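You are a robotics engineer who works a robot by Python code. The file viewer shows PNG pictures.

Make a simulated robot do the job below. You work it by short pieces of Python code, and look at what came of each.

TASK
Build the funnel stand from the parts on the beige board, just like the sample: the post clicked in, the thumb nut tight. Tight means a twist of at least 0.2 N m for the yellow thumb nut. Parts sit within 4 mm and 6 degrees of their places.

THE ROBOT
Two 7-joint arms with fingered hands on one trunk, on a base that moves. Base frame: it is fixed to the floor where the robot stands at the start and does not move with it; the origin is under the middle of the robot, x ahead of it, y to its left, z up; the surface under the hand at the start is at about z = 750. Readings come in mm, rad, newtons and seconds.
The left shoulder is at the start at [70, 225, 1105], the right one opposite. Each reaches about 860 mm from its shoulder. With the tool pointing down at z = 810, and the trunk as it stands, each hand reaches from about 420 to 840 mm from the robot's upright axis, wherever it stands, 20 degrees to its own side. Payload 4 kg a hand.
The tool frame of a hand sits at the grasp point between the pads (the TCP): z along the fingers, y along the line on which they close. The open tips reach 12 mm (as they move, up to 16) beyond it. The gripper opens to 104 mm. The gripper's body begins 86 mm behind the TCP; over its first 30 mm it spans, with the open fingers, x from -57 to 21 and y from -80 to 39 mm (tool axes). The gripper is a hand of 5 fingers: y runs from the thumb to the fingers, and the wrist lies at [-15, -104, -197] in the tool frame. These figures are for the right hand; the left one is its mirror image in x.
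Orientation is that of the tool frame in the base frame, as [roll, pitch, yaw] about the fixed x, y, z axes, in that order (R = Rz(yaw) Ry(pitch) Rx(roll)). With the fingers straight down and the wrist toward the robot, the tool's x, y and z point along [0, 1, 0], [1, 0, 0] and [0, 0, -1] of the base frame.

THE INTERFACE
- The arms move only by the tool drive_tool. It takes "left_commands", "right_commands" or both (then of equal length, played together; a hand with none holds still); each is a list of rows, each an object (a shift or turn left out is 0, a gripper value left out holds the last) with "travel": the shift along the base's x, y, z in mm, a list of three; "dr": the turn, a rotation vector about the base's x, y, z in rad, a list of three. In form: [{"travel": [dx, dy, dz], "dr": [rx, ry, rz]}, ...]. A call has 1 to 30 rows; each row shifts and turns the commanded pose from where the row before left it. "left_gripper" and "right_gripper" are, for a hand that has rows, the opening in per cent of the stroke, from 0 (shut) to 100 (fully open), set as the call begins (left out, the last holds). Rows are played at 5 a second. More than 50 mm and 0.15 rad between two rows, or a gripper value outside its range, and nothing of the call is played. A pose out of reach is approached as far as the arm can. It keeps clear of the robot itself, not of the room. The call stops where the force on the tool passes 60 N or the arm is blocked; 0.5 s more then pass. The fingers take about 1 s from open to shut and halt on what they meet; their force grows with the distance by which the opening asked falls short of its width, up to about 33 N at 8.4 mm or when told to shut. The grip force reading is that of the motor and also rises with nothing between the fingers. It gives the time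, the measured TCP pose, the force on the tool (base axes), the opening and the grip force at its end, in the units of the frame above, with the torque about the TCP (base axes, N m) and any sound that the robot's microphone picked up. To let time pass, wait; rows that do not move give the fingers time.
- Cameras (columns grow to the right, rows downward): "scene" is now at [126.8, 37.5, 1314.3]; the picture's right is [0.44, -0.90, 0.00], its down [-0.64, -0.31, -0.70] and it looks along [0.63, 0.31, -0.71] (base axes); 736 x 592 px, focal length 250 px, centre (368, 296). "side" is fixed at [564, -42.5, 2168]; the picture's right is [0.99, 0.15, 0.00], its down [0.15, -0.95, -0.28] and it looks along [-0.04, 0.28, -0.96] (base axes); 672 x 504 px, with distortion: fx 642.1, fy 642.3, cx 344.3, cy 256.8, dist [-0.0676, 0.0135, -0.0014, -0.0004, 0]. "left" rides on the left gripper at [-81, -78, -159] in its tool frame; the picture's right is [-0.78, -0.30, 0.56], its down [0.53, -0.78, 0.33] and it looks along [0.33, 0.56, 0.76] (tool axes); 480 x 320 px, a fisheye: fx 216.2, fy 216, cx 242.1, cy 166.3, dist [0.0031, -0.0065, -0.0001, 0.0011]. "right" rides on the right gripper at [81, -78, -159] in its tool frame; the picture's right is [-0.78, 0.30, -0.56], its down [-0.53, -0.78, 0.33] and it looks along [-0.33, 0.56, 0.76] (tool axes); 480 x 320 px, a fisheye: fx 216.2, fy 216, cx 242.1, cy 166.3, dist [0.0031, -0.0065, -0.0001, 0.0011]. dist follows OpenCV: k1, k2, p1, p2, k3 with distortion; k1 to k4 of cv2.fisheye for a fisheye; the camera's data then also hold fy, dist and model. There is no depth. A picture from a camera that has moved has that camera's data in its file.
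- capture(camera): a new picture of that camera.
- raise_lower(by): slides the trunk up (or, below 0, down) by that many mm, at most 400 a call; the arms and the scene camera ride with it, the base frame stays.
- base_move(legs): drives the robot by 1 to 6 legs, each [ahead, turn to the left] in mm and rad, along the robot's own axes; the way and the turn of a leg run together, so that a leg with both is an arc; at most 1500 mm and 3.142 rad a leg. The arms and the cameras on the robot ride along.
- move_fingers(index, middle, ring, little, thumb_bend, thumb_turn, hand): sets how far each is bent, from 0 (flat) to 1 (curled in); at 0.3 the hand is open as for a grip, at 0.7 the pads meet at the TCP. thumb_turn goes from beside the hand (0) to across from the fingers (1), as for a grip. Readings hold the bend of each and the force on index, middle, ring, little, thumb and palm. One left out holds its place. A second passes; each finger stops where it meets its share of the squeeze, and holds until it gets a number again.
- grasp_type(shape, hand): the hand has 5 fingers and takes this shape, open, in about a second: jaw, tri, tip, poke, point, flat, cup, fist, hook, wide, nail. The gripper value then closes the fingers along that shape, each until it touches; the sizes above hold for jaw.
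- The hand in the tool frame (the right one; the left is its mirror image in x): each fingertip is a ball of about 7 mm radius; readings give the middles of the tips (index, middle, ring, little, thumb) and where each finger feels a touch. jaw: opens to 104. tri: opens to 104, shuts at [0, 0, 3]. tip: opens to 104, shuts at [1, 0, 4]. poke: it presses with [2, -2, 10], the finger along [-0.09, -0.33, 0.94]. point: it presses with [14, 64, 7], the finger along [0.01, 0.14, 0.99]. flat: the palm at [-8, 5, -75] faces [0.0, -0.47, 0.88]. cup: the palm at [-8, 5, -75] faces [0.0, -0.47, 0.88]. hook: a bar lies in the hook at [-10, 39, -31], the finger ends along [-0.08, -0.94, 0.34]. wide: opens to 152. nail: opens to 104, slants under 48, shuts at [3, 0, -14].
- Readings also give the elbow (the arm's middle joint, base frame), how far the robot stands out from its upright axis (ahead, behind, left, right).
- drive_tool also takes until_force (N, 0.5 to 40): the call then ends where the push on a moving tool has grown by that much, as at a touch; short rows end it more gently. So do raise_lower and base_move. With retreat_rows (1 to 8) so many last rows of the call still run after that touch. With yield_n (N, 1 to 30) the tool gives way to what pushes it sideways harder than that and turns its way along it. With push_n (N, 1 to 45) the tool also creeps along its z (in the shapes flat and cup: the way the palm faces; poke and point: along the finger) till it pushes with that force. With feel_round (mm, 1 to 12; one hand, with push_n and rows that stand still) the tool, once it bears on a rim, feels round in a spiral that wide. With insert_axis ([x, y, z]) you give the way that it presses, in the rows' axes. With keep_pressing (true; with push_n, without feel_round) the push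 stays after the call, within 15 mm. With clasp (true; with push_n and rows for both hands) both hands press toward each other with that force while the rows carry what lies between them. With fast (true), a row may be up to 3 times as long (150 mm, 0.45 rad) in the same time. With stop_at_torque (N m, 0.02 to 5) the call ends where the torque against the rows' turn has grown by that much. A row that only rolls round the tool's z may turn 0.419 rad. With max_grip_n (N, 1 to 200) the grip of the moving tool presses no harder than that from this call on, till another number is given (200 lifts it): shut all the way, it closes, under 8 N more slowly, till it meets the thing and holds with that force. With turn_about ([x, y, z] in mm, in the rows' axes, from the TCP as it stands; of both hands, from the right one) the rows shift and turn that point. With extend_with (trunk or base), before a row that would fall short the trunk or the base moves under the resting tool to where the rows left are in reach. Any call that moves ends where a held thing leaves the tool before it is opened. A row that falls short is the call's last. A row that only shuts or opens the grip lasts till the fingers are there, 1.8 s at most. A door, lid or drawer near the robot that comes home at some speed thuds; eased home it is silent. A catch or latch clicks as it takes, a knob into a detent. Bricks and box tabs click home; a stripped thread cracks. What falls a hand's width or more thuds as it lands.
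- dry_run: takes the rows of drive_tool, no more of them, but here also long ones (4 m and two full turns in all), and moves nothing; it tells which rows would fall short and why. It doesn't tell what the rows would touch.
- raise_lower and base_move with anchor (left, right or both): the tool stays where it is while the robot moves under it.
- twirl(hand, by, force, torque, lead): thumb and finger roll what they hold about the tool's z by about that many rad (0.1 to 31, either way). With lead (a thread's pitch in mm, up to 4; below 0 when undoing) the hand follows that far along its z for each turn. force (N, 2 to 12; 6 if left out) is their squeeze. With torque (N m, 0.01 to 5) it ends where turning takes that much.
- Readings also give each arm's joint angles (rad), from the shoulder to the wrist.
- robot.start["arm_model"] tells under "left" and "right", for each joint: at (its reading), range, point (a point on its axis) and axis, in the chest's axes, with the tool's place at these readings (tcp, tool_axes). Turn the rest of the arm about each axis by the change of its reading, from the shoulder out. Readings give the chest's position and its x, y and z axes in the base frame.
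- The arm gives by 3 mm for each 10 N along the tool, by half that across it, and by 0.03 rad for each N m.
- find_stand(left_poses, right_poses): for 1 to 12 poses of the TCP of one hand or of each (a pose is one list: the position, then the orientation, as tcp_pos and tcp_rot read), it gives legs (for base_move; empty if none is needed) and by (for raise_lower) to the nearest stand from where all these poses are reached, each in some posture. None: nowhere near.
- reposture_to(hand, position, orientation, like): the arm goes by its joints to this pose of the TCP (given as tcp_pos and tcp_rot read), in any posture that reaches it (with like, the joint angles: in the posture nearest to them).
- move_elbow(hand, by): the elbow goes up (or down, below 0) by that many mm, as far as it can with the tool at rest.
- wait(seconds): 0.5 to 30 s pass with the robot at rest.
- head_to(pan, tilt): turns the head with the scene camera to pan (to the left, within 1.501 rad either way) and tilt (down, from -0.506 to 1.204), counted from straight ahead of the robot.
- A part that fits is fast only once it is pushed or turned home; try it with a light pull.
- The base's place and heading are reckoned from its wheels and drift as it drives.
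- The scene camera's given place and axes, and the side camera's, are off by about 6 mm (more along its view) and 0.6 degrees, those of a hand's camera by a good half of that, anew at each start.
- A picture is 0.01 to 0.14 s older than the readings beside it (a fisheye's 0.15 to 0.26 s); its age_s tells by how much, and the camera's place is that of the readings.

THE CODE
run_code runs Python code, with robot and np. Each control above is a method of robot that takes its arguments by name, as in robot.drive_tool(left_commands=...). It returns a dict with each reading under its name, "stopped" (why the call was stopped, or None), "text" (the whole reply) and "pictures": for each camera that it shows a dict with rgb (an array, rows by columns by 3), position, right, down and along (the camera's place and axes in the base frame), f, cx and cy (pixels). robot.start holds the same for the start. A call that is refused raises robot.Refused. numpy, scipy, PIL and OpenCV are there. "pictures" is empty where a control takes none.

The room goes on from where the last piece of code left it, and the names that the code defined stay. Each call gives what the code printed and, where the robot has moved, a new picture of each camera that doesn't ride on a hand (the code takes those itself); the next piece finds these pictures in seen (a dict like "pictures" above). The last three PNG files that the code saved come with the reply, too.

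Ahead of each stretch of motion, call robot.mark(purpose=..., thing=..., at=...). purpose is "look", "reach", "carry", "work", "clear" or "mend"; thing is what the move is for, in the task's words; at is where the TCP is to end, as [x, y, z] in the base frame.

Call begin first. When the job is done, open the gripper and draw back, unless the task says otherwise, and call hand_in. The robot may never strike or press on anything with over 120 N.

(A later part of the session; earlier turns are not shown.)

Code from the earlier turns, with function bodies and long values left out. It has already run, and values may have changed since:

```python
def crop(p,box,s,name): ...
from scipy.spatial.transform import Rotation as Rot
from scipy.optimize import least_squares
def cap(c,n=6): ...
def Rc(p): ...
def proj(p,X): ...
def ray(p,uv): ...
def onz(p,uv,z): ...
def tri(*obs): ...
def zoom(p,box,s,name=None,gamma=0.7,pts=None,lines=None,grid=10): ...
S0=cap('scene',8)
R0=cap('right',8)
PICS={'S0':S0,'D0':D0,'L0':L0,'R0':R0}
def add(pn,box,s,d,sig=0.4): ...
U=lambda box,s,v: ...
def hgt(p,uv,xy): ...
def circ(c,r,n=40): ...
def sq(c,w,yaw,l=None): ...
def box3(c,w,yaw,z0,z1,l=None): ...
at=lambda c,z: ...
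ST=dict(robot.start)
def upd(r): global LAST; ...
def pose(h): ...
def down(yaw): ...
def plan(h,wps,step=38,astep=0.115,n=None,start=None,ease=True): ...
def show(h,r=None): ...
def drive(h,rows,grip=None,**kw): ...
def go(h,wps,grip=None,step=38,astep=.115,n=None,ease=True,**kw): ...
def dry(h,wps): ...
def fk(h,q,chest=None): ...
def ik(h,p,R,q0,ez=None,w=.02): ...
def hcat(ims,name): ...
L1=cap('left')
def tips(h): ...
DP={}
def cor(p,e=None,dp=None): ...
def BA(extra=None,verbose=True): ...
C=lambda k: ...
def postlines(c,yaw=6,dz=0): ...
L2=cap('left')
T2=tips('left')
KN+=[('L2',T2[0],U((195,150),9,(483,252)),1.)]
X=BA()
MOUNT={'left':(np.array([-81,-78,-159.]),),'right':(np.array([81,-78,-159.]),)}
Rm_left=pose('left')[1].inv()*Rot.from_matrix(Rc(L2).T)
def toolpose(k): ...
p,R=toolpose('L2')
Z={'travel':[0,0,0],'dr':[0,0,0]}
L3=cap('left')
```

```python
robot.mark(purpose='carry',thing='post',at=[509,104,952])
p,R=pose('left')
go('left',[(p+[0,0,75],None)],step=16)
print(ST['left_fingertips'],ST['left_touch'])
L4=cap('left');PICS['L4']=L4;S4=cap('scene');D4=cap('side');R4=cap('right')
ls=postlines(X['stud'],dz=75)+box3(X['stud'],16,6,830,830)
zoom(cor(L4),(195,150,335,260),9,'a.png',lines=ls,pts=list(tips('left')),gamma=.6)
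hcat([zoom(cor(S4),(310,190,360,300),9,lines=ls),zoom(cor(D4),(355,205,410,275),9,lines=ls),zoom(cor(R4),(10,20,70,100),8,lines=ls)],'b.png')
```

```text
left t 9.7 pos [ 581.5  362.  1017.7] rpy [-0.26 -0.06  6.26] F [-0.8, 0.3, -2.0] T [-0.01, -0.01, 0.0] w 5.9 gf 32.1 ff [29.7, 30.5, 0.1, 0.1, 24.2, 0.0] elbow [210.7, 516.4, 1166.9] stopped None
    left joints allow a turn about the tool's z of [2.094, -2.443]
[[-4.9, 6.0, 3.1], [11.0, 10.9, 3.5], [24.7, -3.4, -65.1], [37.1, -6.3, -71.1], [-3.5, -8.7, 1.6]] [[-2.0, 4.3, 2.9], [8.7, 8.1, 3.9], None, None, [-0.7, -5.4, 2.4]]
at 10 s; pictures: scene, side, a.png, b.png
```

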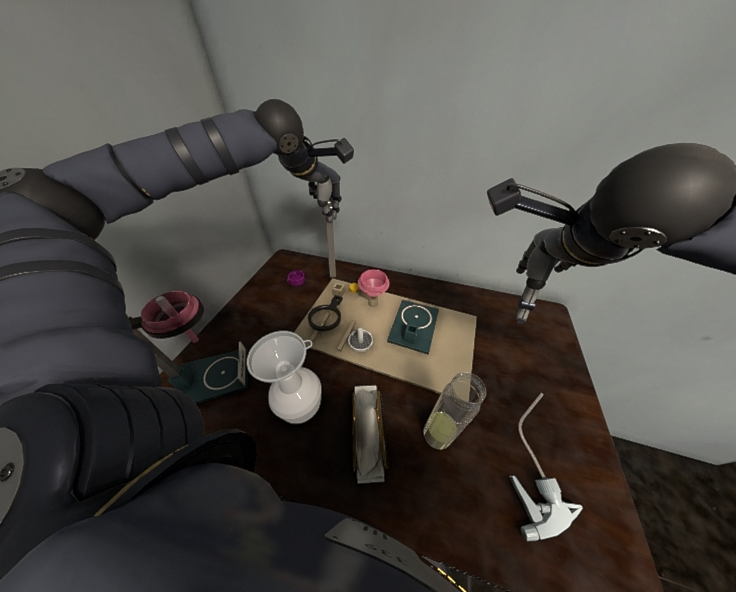

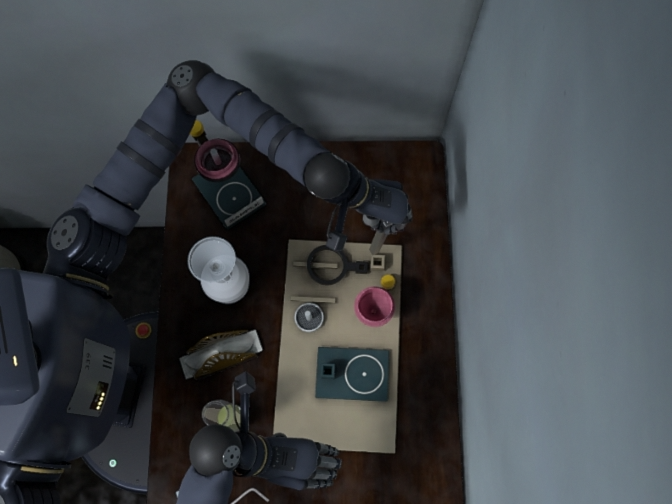

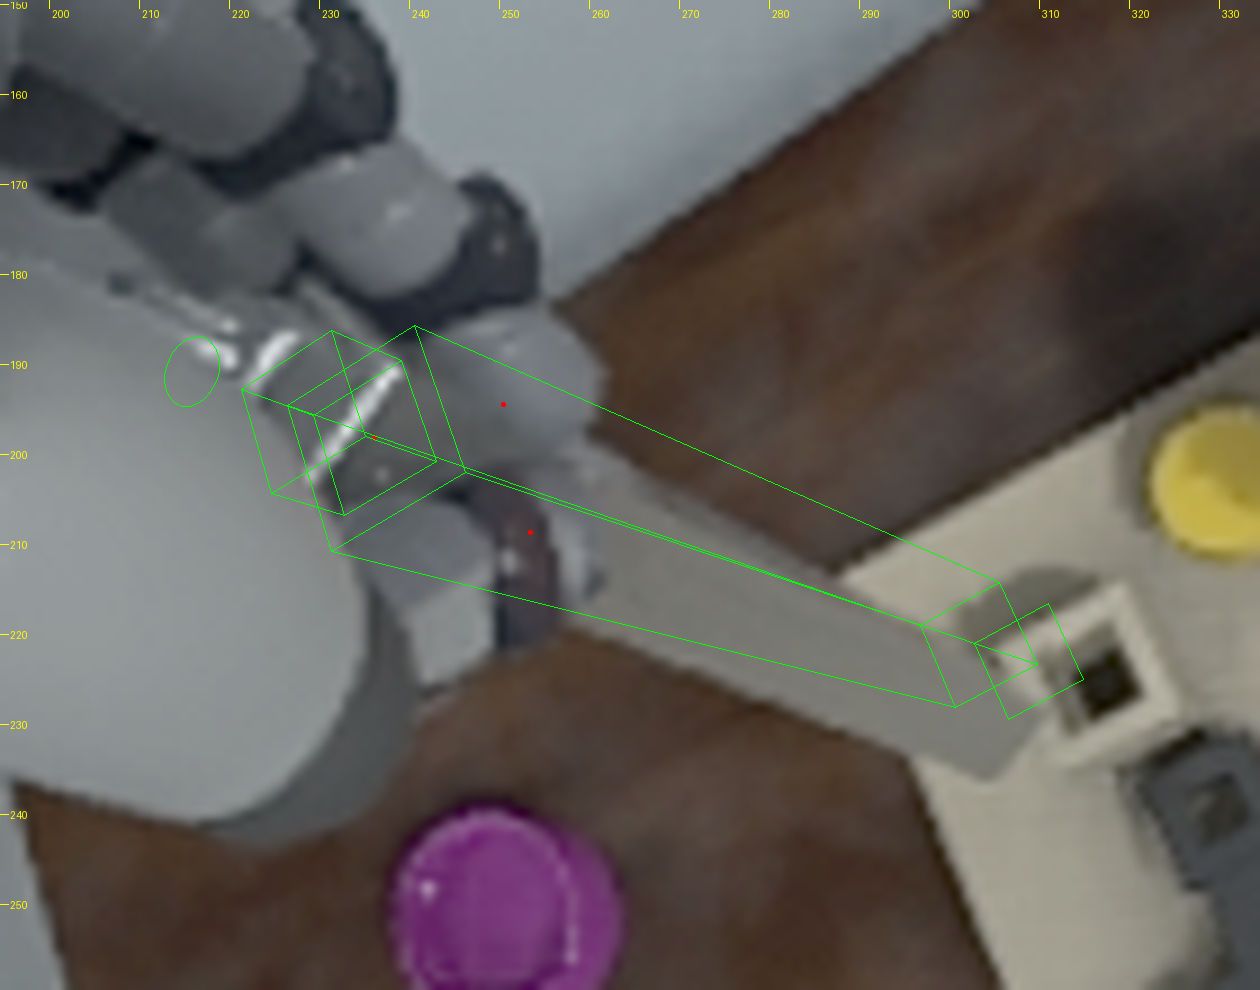

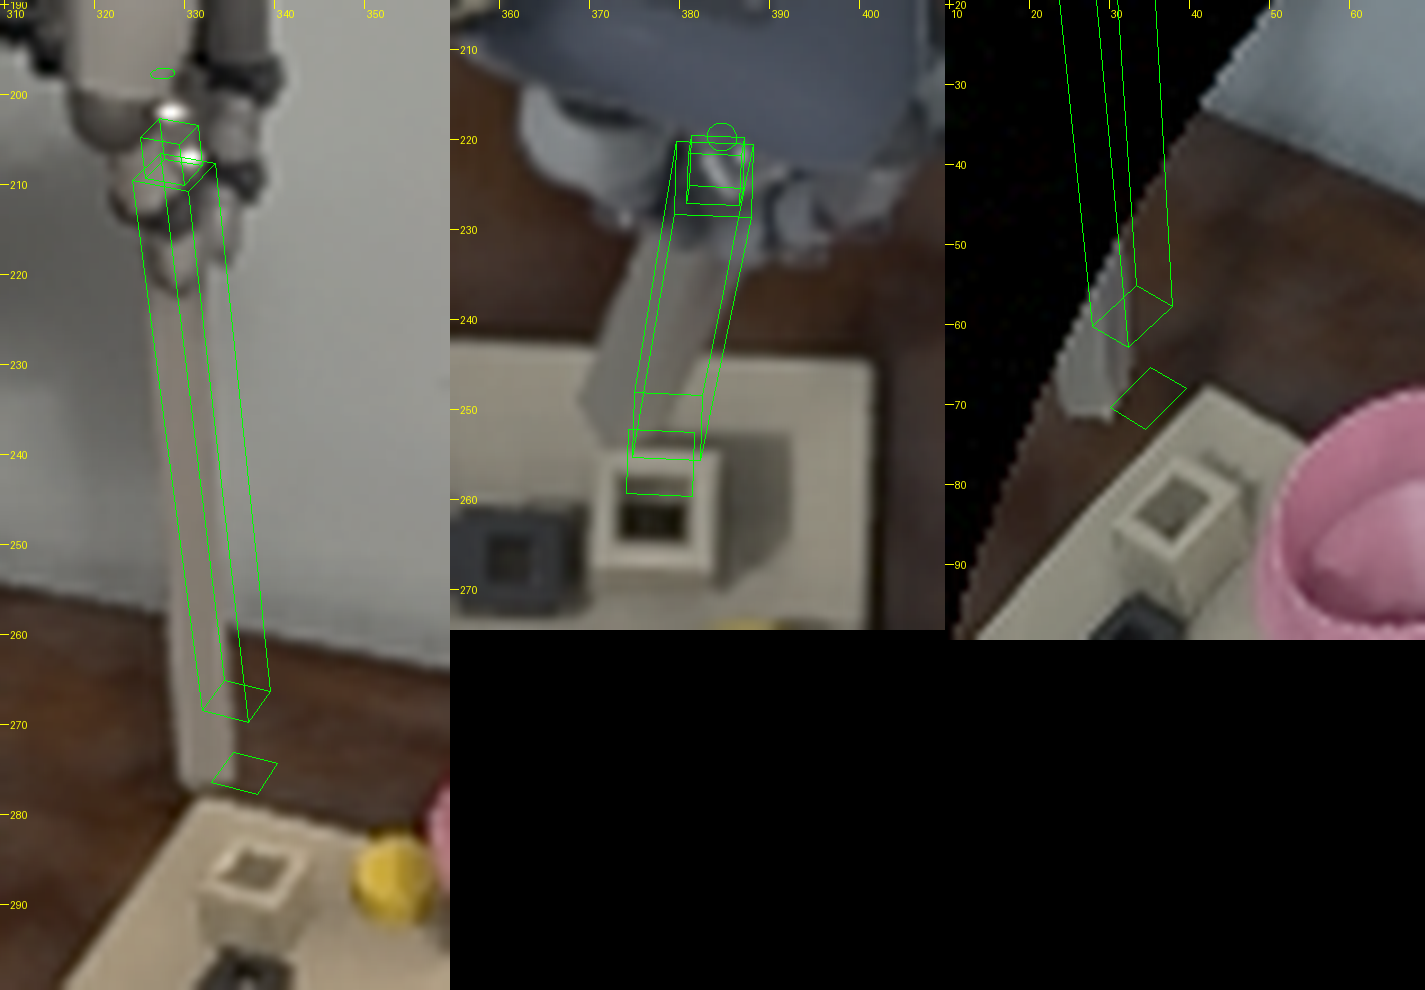

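```python
from scipy.ndimage import map_coordinates
from scipy.spatial import ConvexHull
def edge_search(p,uv,n,rng=2.5,tl=1.5):
    im=p.get('_f')
    if im is None: im=p['_f']=(p['rgb'].astype(float)/255)**.7*255
    s=np.arange(-rng-1,rng+1.01,.25);t=np.array([-n[1],n[0]])
    prof=0
    for k in (-tl,-tl/2,0,tl/2,tl):
        q=uv+s[:,None]*n+k*t
        prof=prof+np.stack([map_coordinates(im[...,c],[q[:,1],q[:,0]],order=1,mode='nearest') for c in range(3)],1)/5
    g=np.linalg.norm(prof[6:]-prof[:-6],axis=1);ss=s[3:-3]
    i=np.argmax(g*np.exp(-.5*(ss/(1.5*rng))**2))
    if i<1 or i>len(g)-2: return None,0
    lo,hi=max(0,i-4),min(len(g),i+5);w=np.maximum(g[lo:hi]-.6*g[i],0)
    return uv+n*(w@ss[lo:hi])/w.sum(),g[i]
def post_sil(cam,b,R,l0=4,l1=130,w=8,ns=14,bottom=True):
    # returns local points on silhouette edges + local tangent
    o=R.inv().apply(cam['position']-b);cs=np.array([[w,w],[-w,w],[-w,-w],[w,-w]])
    a=np.arctan2(-o[1],-o[0]);ang=[(np.arctan2(c[1]-o[1],c[0]-o[0])-a+np.pi)%(2*np.pi)-np.pi for c in cs]
    out=[]
    for i in (np.argmin(ang),np.argmax(ang)):
        for z in np.linspace(l0,l1,ns): out.append((np.r_[cs[i],z],np.array([0,0,1.])))
    if bottom:
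        for i in range(4):
            c0,c1=cs[i],cs[(i+1)%4];m=(c0+c1)/2
            if (o[:2]-m)@m/w>0.25*np.linalg.norm(o[:2]):
                for f in (.35,.65): out.append((np.r_[c0+(c1-c0)*f,0],np.r_[(c1-c0)/2/w,0]))
    return out
def fit_edges(cams,gen,b,R,extra=None,iters=(3.5,2.5,1.5,1.5),gmin=12,verbose=True):
    for rng in iters:
        M=[]
        for ci,cam in enumerate(cams):
            for P,t in gen(ci,cam,b,R):
                q=proj(cam,[b+R.apply(P),b+R.apply(P+t)]);d=q[1]-q[0];d/=np.linalg.norm(d);n=np.array([-d[1],d[0]])
                if not(3<q[0][0]<cam['rgb'].shape[1]-4 and 3<q[0][1]<cam['rgb'].shape[0]-4): continue
                e,g=edge_search(cam,q[0],n,rng)
                if e is not None and g>gmin: M.append((ci,P,e,n,min(1,g/35)))
        G=[[m for m in M if m[0]==ci] for ci in range(len(cams))]
        def res(x):
            bb=b+x[:3];RR=Rot.from_rotvec(x[3:]/100)*R;r=[]
            for cam,g in zip(cams,G):
                if g: r+=list(np.sum((proj(cam,bb+RR.apply([m[1] for m in g]))-[m[2] for m in g])*[m[3] for m in g],1)*[m[4] for m in g]/.4)
            if extra: r+=list(extra(bb,RR))
            return np.r_[r,x/30]
        s=least_squares(res,np.zeros(6),loss='soft_l1');b=b+s.x[:3];R=Rot.from_rotvec(s.x[3:]/100)*R
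    if verbose: print('fit',b,np.degrees(R.as_euler('xyz')),'n',[len(g) for g in G],'rms',np.sqrt(np.mean(s.fun**2))*.4,'sd',np.sqrt(np.diag(np.linalg.inv(s.jac.T@s.jac))))
    return b,R
def postmodel(b,R): return [b+R.apply(l) for l in box3([0,0],16,0,0,209)+box3([0,0],11,0,209,220)+[circ([0,0,233],3)]]
def align(p,pairs):
    # refine one picture's pose on known points; pairs: (name or xyz, uv)
    P=np.array([X[k] if isinstance(k,str) else k for k,_ in pairs]);uv=np.array([u for _,u in pairs])
    f=lambda d:np.r_[((proj(cor(p,dp=d),P)-uv)/.4).ravel(),d[:3]/1.,d[3:]/.003]
    d=least_squares(f,np.zeros(6),loss='soft_l1').x;print('align',d[:3],np.degrees(d[3:]),np.abs(f(d)[:-6]*.4).max());return cor(p,dp=d)
s4=dict(C('S0'));s4['rgb']=S4['rgb'];s4.pop('_f',None)
print(S4['position'],S0['position'],R4['position'],R0['position'])
cams=[cor(L4),cor(S4),cor(D4),cor(R4)]
b,e=tri((cams[0],U((195,150),9,(985,715))),(cams[1],U((310,190),9,(207,775))),(cams[2],U((355,205),9,(620-450,405))),(cams[3],U((10,20),8,(1090-945,400))));print(b,e)
p,R=pose('left');tc=[p+R.apply(t) for t in ST['left_touch'] if t is not None]
top=(tc[1]+tc[2])/2;ax=(top-b)/np.linalg.norm(top-b);print(top,ax)
R0_=Rot.align_vectors([ax],[[0,0,1]])[0]*Rot.from_euler('z',46,degrees=True)
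def ex(b,R):
    q=R.inv().apply(np.array(tc)-b);return [(q[1,0]+q[2,0])/1.5,(q[0,1]+8)/2.5]
gen=lambda ci,cam,b,R:post_sil(cam,b,R,l1=[135,160,130,25][ci],ns=[14,14,8,3][ci])
pb,pR=fit_edges(cams,gen,b,R0_,ex)
print(pR.inv().apply(np.array(tc)-pb))
ls=postmodel(pb,pR)
zoom(cams[0],(195,150,335,260),9,'a.png',lines=ls,gamma=.6)
hcat([zoom(cams[1],(310,190,360,300),9,lines=ls),zoom(cams[2],(355,205,410,275),9,lines=ls),zoom(cams[3],(10,20,70,100),8,lines=ls)],'b.png')
```

```text
[ 127.1   37.6 1314.9] [ 126.8   37.5 1314.3] [ 413.7   21.1 1188.8] [ 413.3   20.8 1189.1]
[570.17 370.88 834.41] [array([0.5, 1.8]), array([-0.7, -0.3]), array([0.5, 0.8]), array([ 1. , -0.6])]
[ 582.42  366.13 1014.56] [ 0.07 -0.03  1.  ]
fit [569.5  367.76 838.57] [ 3.17  3.   31.9 ] n [28, 28, 20, 10] rms 0.3880053400761249 sd [0.42 0.58 1.09 0.61 0.52 1.79]
[[  0.92  -5.12 177.09]
 [  9.02   2.84 176.1 ]
 [ -7.27   0.24 176.82]]
at 10 s; pictures: a.png, b.png
```

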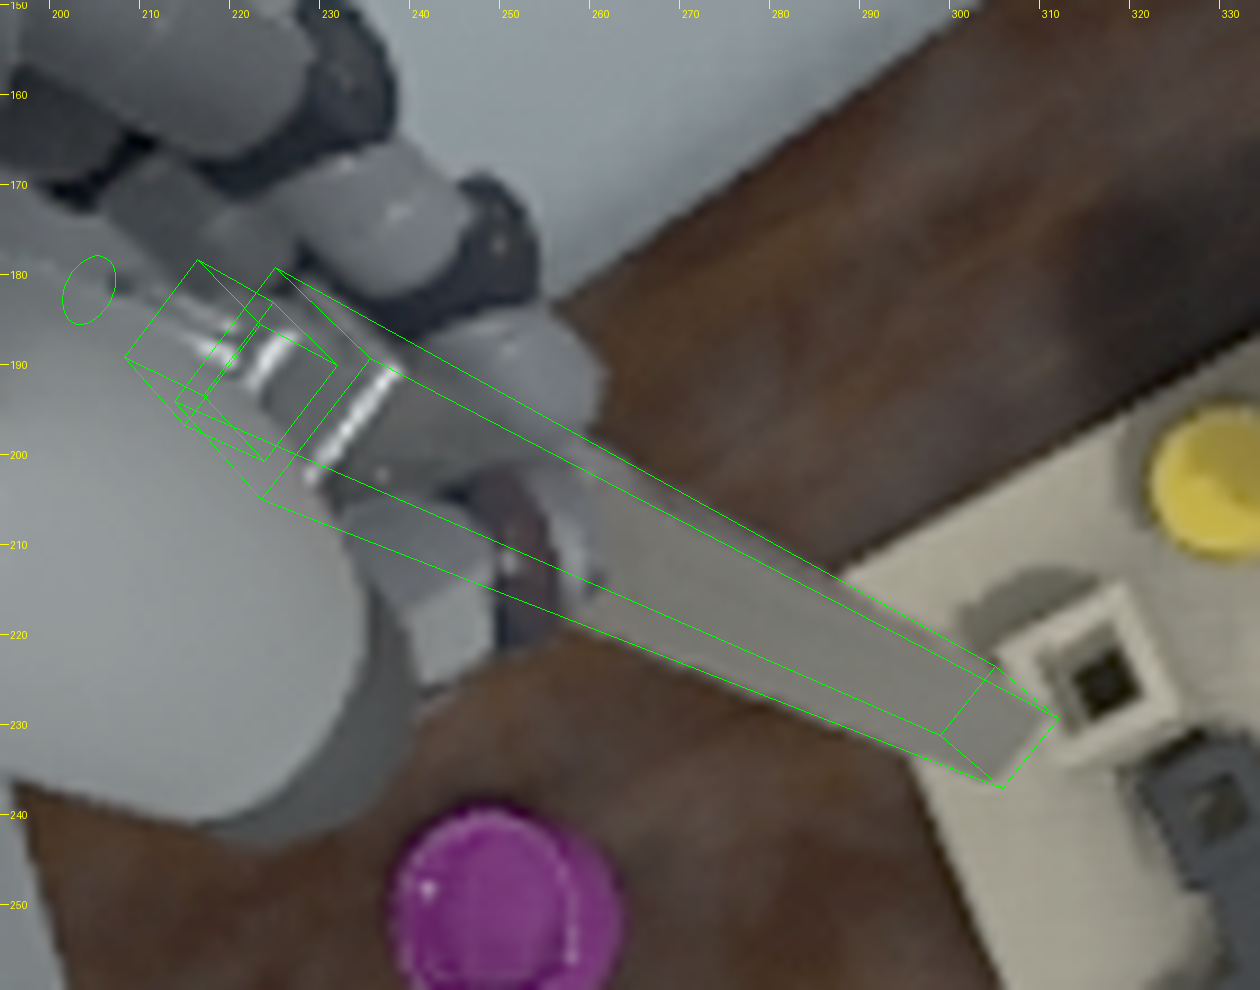

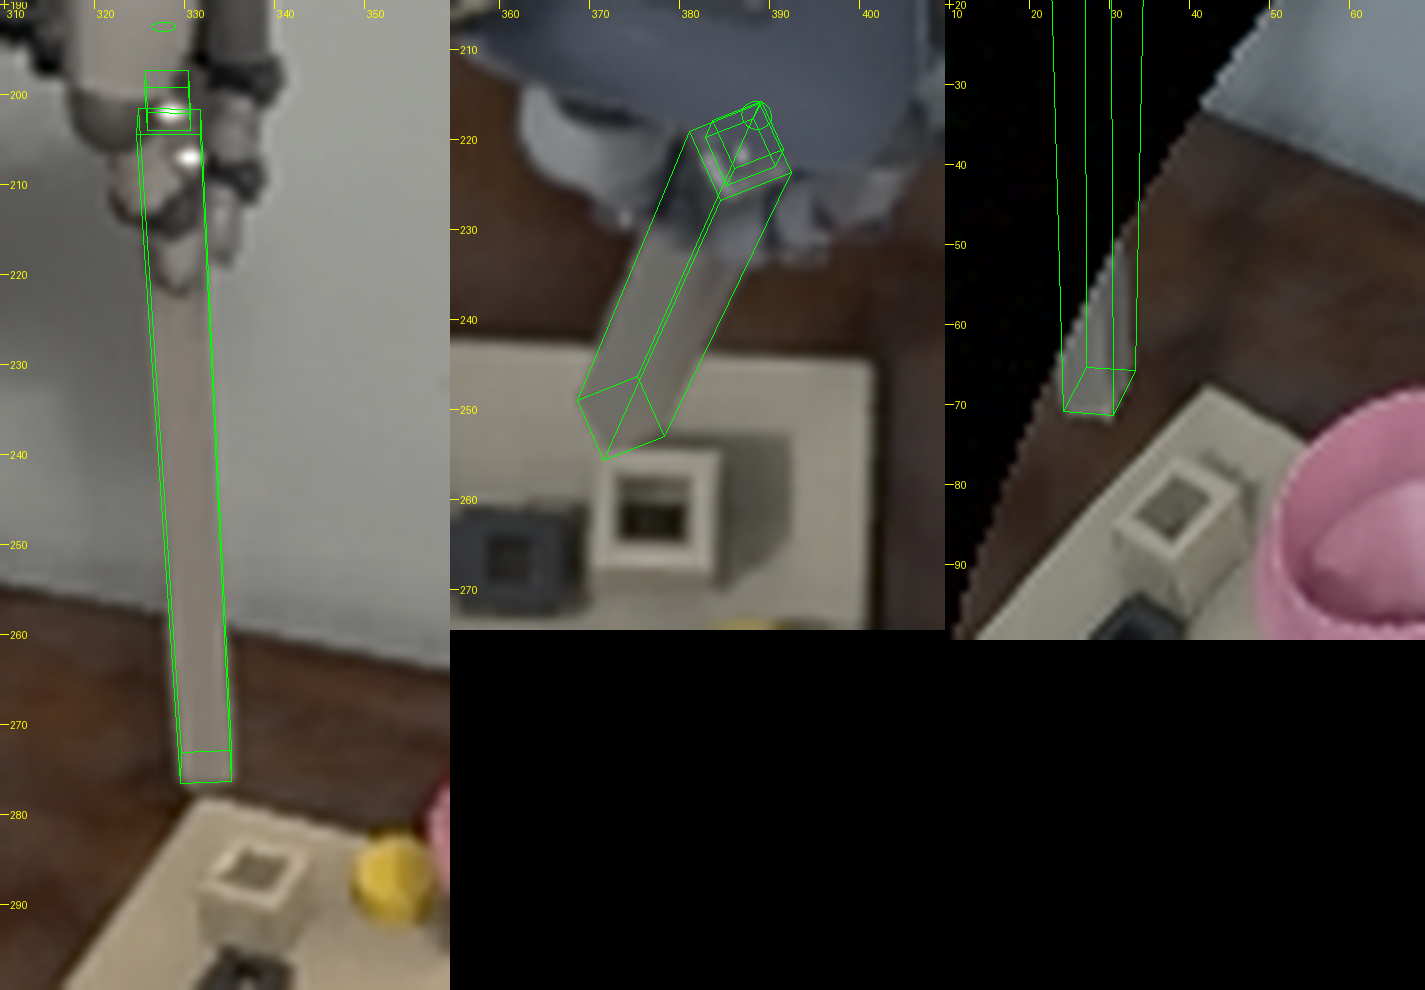

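```python
p,R=pose('left')
gb=R.inv().apply(pb-p);gR=R.inv()*pR
def toolfor(b,Rb,gb,gR): R=Rb*gR.inv();return np.array(b)-R.apply(gb),R
yawR=lambda a:Rot.from_euler('z',a,degrees=True)
w1=toolfor([520,270,848],yawR(21)*Rot.from_euler('xy',[1.5,1.5],degrees=True),gb,gR)
w2=toolfor([509.4,140,838],yawR(7),gb,gR)
w3=toolfor([509.4,104,821],yawR(6),gb,gR)
print(w3[0],np.degrees(w3[1].as_euler('xyz')))
def side(psi,pitch):
    z=np.array([np.cos(np.radians(psi))*np.cos(np.radians(pitch)),np.sin(np.radians(psi))*np.cos(np.radians(pitch)),-np.sin(np.radians(pitch))])
    y=np.array([np.sin(np.radians(psi)),-np.cos(np.radians(psi)),0]);return Rot.from_matrix(np.c_[np.cross(y,z),y,z])
qR=np.array(ST['right_joint angles'])
for pit in (0,15,30):
    for P in ([522,-20,900],[509,104,870]):
        q,e,pts=ik('right',np.array(P),side(96,pit),qR,ez=1130);print(pit,P,q,round(e,1),pts[3],pts[5])
rr=plan('right',[([524,-30,900],side(96,15))]);print(len(rr))
q=qR;P,Q=pose('right')
for r in rr:
    P=P+r['travel'];Q=Rot.from_rotvec(r['dr'])*Q;q,e,pts=ik('right',P,Q,q,w=1.);print(P,'cam',P+Q.apply([81,-78,-159]),'thumb',P+Q.apply([0,-60,0]),'wr',pts[5],'el',pts[3],q)
dry('right',[([524,-30,900],side(96,15)),([509,104,870],None)])
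```

```text
[ 507.3   102.46 1000.6 ] [175.66   1.5   70.39]
0 [522, -20, 900] [ 1.72  0.58 -2.55  1.8  -1.45 -0.92 -1.7 ] 0.0 [ 351.46 -396.93 1130.  ] [ 438.73 -227.06  885.04]
0 [509, 104, 870] [ 1.65  0.18 -2.57  1.7  -1.07 -1.06 -1.88] 0.2 [ 397.22 -272.99 1113.81] [ 425.72 -103.07  855.38]
15 [522, -20, 900] [ 1.72  0.74 -2.34  1.9  -1.39 -0.47 -1.97] 0.0 [ 322.08 -437.61 1130.  ] [ 438.43 -224.23  936.6 ]
15 [509, 104, 870] [ 0.93  0.56 -1.38  1.81 -2.86  0.25 -0.97] 5.9 [ 304.43 -384.62  935.9 ] [ 431.26 -102.1   912.02]
30 [522, -20, 900] [ 1.55  0.87 -1.94  1.97 -2.86  0.18 -0.71] 1.1 [ 297.98 -464.15 1094.18] [ 437.46 -208.17  986.98]
30 [509, 104, 870] [ 1.31  0.54 -1.73  1.88 -2.86  0.46 -0.78] 4.5 [ 352.9  -377.83 1028.58] [427.34 -84.   960.75]
14
[ 491.68  -59.23 1027.74] cam [ 414.04   14.75 1190.3 ] thumb [ 431.68  -59.3  1027.91] wr [ 387.79  -82.8  1224.42] el [ 341.66 -388.92 1199.1 ] [ 1.9   0.58 -1.54  2.05 -1.87  1.53 -1.65]
[ 493.83  -57.28 1019.23] cam [ 416.52    2.28 1187.75] thumb [ 433.84  -57.72 1019.63] wr [ 390.97  -97.96 1213.64] el [ 337.46 -402.59 1185.13] [ 1.86  0.63 -1.53  2.07 -1.89  1.46 -1.63]
[ 496.53  -54.84 1008.58] cam [ 419.77  -13.93 1182.82] thumb [ 436.54  -55.78 1009.23] wr [ 395.08 -116.52 1198.15] el [ 330.8  -418.82 1167.18] [ 1.8   0.69 -1.51  2.1  -1.92  1.36 -1.61]
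[499.22 -52.41 997.94] cam [ 423.18  -30.63 1175.9 ] thumb [439.24 -53.86 998.79] wr [ 399.3  -134.45 1180.47] el [ 322.72 -433.82 1149.02] [ 1.73  0.74 -1.5   2.12 -1.96  1.25 -1.6 ]
[501.91 -49.97 987.29] cam [ 426.75  -47.61 1166.93] thumb [441.95 -51.96 988.28] wr [ 403.62 -151.51 1160.68] el [ 313.48 -447.27 1131.04] [ 1.67  0.8  -1.49  2.13 -1.99  1.14 -1.58]
[504.61 -47.54 976.65] cam [ 430.47  -64.65 1155.91] thumb [444.67 -50.07 977.72] wr [ 408.03 -167.48 1138.87] el [ 303.55 -458.89 1113.57] [ 1.6   0.85 -1.49  2.13 -2.03  1.02 -1.57]
[507.3 -45.1 966. ] cam [ 434.32  -81.53 1142.84] thumb [447.39 -48.19 967.1 ] wr [ 412.5  -182.17 1115.19] el [ 293.46 -468.48 1096.83] [ 1.52  0.89 -1.48  2.13 -2.06  0.89 -1.55]
[509.99 -42.66 955.35] cam [ 438.29  -98.04 1127.74] thumb [450.11 -46.31 956.42] wr [ 417.02 -195.38 1089.76] el [ 283.86 -475.86 1080.85] [ 1.45  0.92 -1.48  2.12 -2.09  0.75 -1.54]
[512.69 -40.23 944.71] cam [ 442.36 -113.97 1110.67] thumb [452.84 -44.42 945.69] wr [ 421.56 -206.93 1062.77] el [ 275.3  -480.94 1065.51] [ 1.37  0.95 -1.47  2.1  -2.12  0.61 -1.54]
[515.38 -37.79 934.06] cam [ 446.53 -129.11 1091.69] thumb [455.57 -42.52 934.9 ] wr [ 426.1  -216.68 1034.38] el [ 268.25 -483.69 1050.62] [ 1.29  0.96 -1.47  2.06 -2.14  0.47 -1.53]
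[518.07 -35.36 923.42] cam [ 450.78 -143.27 1070.91] thumb [458.31 -40.59 924.05] wr [ 430.63 -224.47 1004.8 ] el [ 263.13 -484.13 1036.41] [ 1.22  0.96 -1.47  2.02 -2.15  0.33 -1.54]
[520.77 -32.92 912.77] cam [ 455.08 -156.25 1048.42] thumb [461.04 -38.65 913.15] wr [ 435.12 -230.2   974.24] el [ 260.93 -482.36 1024.73] [ 1.16  0.95 -1.49  1.97 -2.13  0.17 -1.55]
[522.92 -30.97 904.26] cam [ 458.55 -165.68 1029.3 ] thumb [463.23 -37.07 904.39] wr [ 438.67 -233.24  949.24] el [ 262.63 -479.34 1019.39] [ 1.15  0.94 -1.54  1.92 -2.12  0.04 -1.55]
[524. -30. 900.] cam [ 460.29 -170.04 1019.39] thumb [464.33 -36.27 900.  ] wr [ 440.43 -234.23  936.59] el [ 264.51 -477.17 1017.27] [ 1.14  0.93 -1.57  1.89 -2.12 -0.03 -1.54]
every row is in reach
right fingertips at the last pose, as now bent (base frame): [[566.0, 113.0, 875.0], [568.0, 110.0, 858.0], [568.0, 102.0, 843.0], [569.0, 79.0, 833.0], [450.0, 99.0, 869.0]]
at 10 s; pictures: scene, side
```

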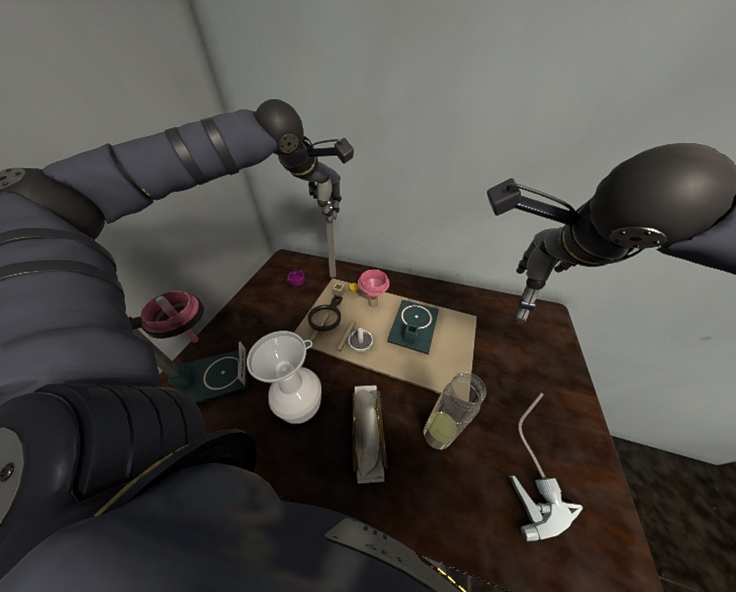

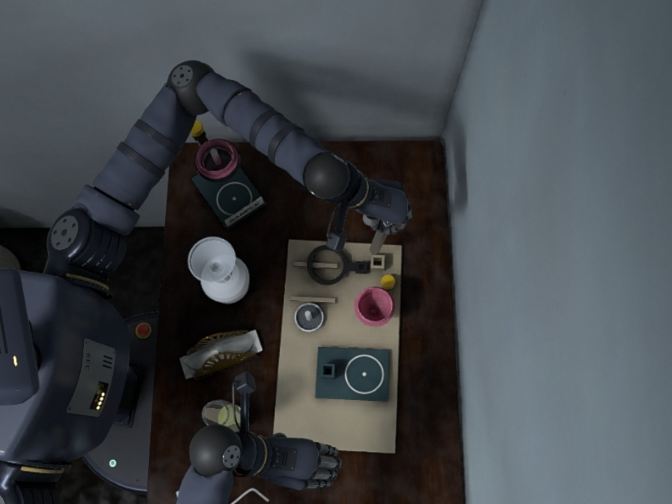

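```python
lr=plan('left',[w1,w2,w3],n=16);rr=plan('right',[([524,-30,895],side(96,0))],n=16)
print(len(lr),len(rr))
print(robot.dry_run(left_commands=lr,right_commands=rr)['text'])
p,R=pose('left')
for r in lr:
    p=p+r['travel'];R=Rot.from_rotvec(r['dr'])*R;b=p+R.apply(gb);print(b,round(np.linalg.norm((b-X['fun'])[:2])),end=' | ')
d=robot.dry_run(left_commands=lr,right_commands=rr)
if len(lr)==len(rr) and 'every row is in reach' in d['text']:
    upd(robot.drive_tool(left_commands=lr,right_commands=rr,right_gripper=60));show('left');show('right');print(ST['right_joint angles'],ST['left_fingertips'],ST['left_touch'])
    L5=cap('left');S5=cap('scene');D5=cap('side');R5=cap('right')
    p,R=pose('left');pb,pR=p+R.apply(gb),R*gR
    ls=postmodel(pb,pR)+box3(X['sock'],27,6,766,810.6)+[sq(X['sock'],17,6)]
    zoom(cor(L5),(0,0,480,320),3,'a.png',lines=ls,pts=list(X.values()),gamma=.6,grid=20)
    zoom(cor(R5),(0,0,480,320),3,'b.png',lines=ls,pts=list(X.values()),gamma=.6,grid=20)
```

```text
16 16
every row is in reach
left fingertips at the last pose, as now bent (base frame): [[511.0, 95.0, 998.0], [521.0, 108.0, 997.0], [507.0, 130.0, 1065.0], [509.0, 142.0, 1070.0], [497.0, 102.0, 998.0]]
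right fingertips at the last pose, as now bent (base frame): [[581.0, -22.0, 901.0], [582.0, -21.0, 884.0], [582.0, -25.0, 867.0], [582.0, -44.0, 852.0], [465.0, -35.0, 895.0]]
[564.75 361.49 839.78] 116 | [555.55 348.7  841.97] 106 | [544.85 332.32 844.27] 94 | [535.44 315.48 846.05] 85 | [527.72 298.19 847.28] 78 | [522.12 280.47 847.92] 73 | [518.7  262.23 847.94] 71 | [515.78 243.04 847.47] 72 | [513.22 223.15 846.53] 79 | [511.15 202.87 845.15] 89 | [509.71 182.54 843.33] 102 | [509.03 162.49 841.1 ] 117 | [509.27 143.04 838.46] 131 | [509.39 124.92 832.91] 146 | [509.4  110.92 825.09] 158 | [509.4 104.  821. ] 164 | left t 13.3 pos [ 506.6  101.9 1000.6] rpy [ -4.27   1.83 -19.24] F [-0.1, 0.0, -2.0] T [-0.02, -0.01, -0.01] w 5.2 gf 33.1 ff [4.2, 29.7, 0.0, 0.0, 30.3, 0.1] elbow [292.9, 453.2, 1193.6] stopped None
    left joints allow a turn about the tool's z of [3.665, -2.618]
    right joints allow a turn about the tool's z of [0.873, -2.443]
right t 13.3 pos [523.2 -31.  894.1] rpy [-73.95 -89.84  80.  ] F [0.0, 0.4, -0.8] T [-0.02, 0.01, 0.0] w 63.2 gf 0.0 ff [0.0, 0.1, 0.0, 0.0, 0.0, 0.0] elbow [268.0, -466.1, 998.4] stopped None
    left joints allow a turn about the tool's z of [3.665, -2.618]
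    right joints allow a turn about the tool's z of [0.873, -2.443]
[1.075, 0.883, -1.641, 1.78, -2.114, -0.368, -1.461] [[-7.3, 2.4, 2.2], [8.1, 14.2, 5.0], [24.7, -3.4, -65.1], [37.1, -6.3, -71.1], [-0.1, -7.6, 0.2]] [[-1.8, -0.2, 1.6], [8.1, 11.1, 4.3], None, None, [0.5, -4.0, 1.8]]
at 13 s; pictures: scene, side, a.png, b.png
```

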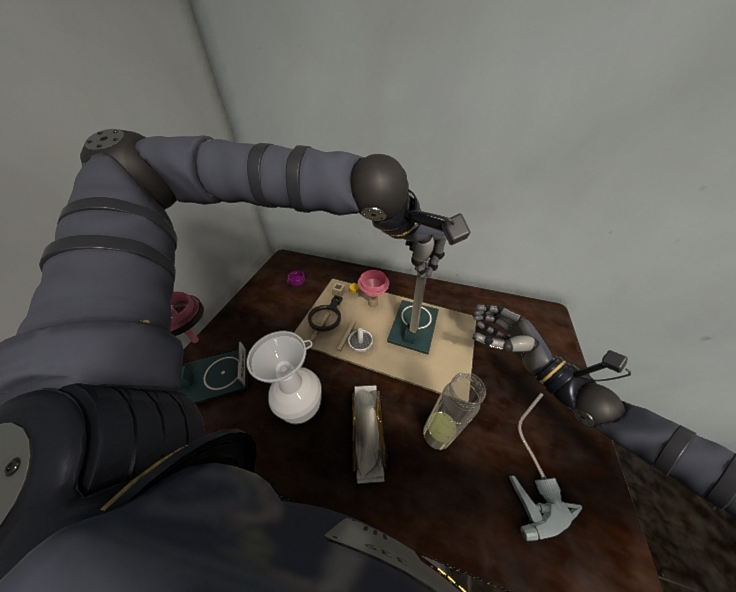

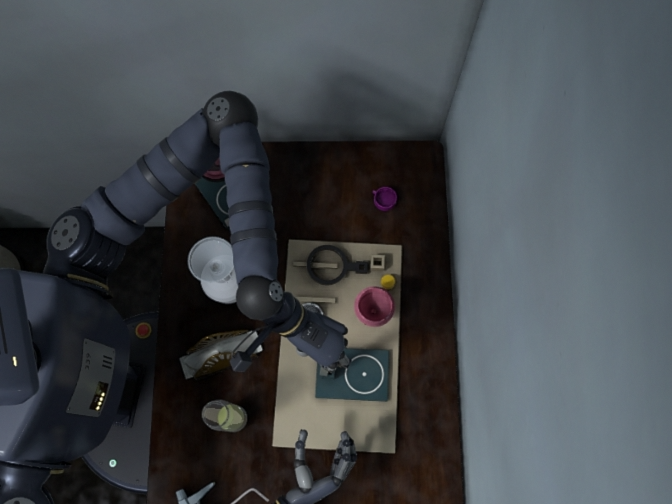

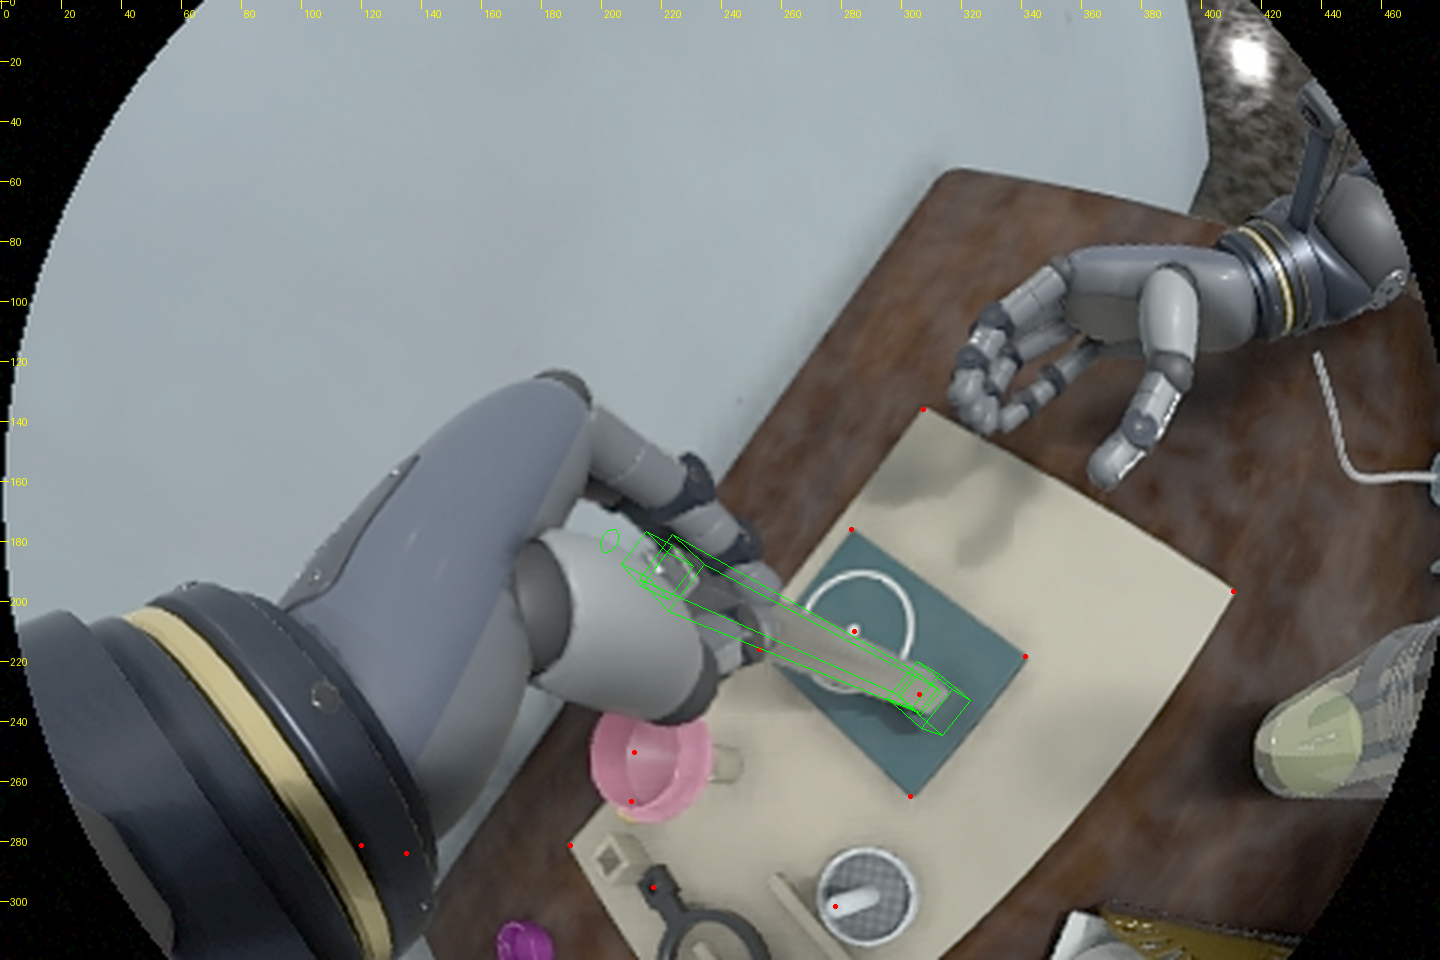

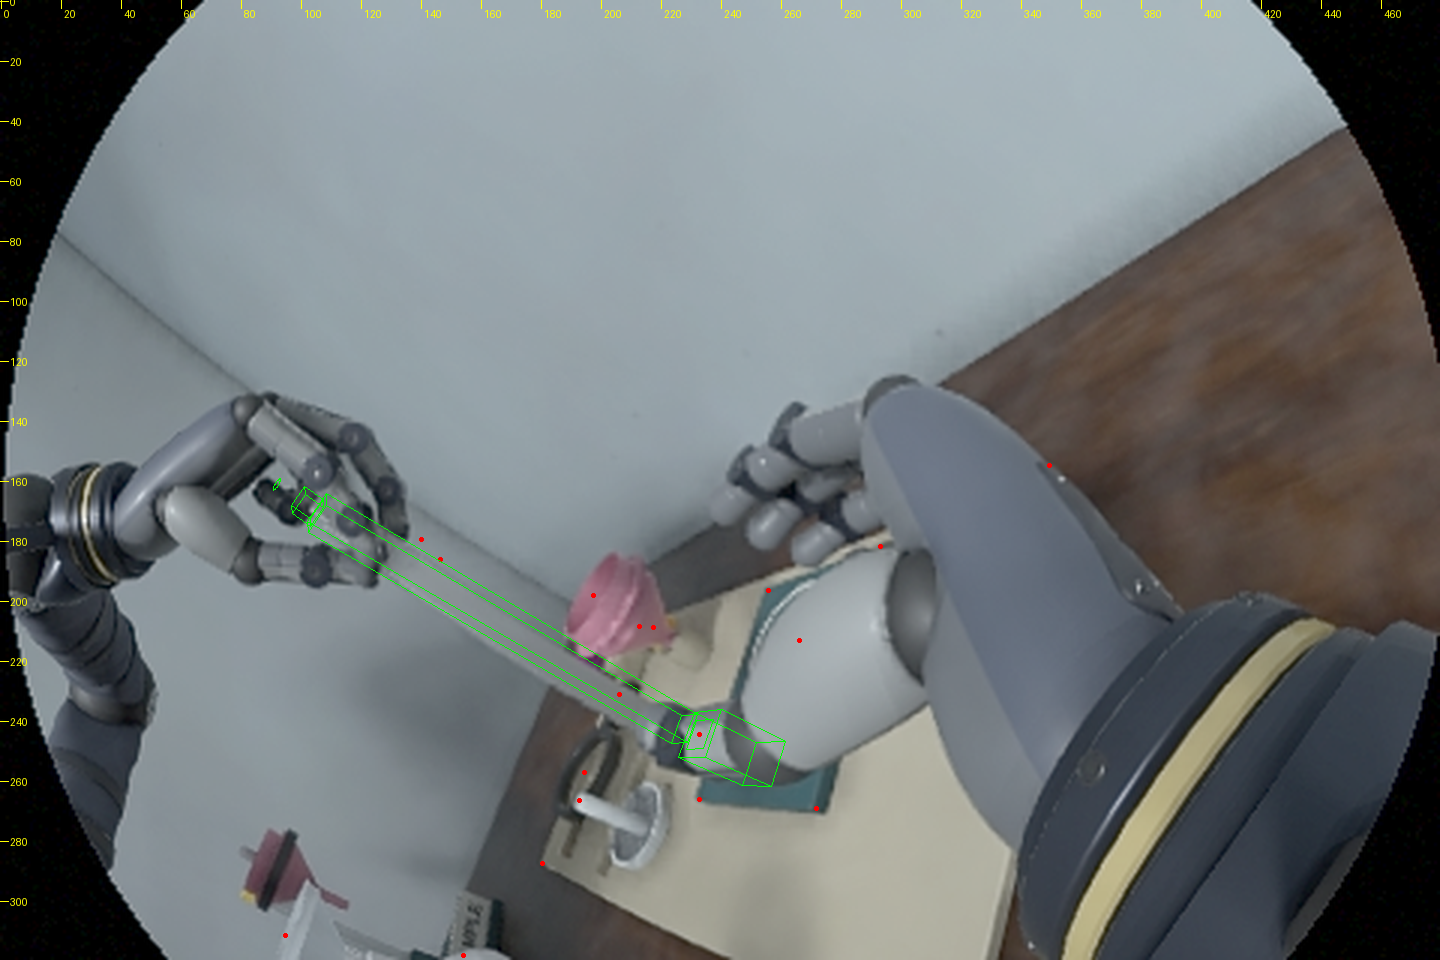

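```python
zoom(L5,(205,165,350,275),9,'a.png',gamma=.7)
hcat([zoom(S5,(380,250,445,360),10,gamma=.6),zoom(D5,(305,340,375,405),10,gamma=.6)],'b.png')
zoom(R5,(80,130,285,295),7,'c.png',gamma=.8)
```

```text
at 13 s; pictures: a.png, b.png, c.png
```

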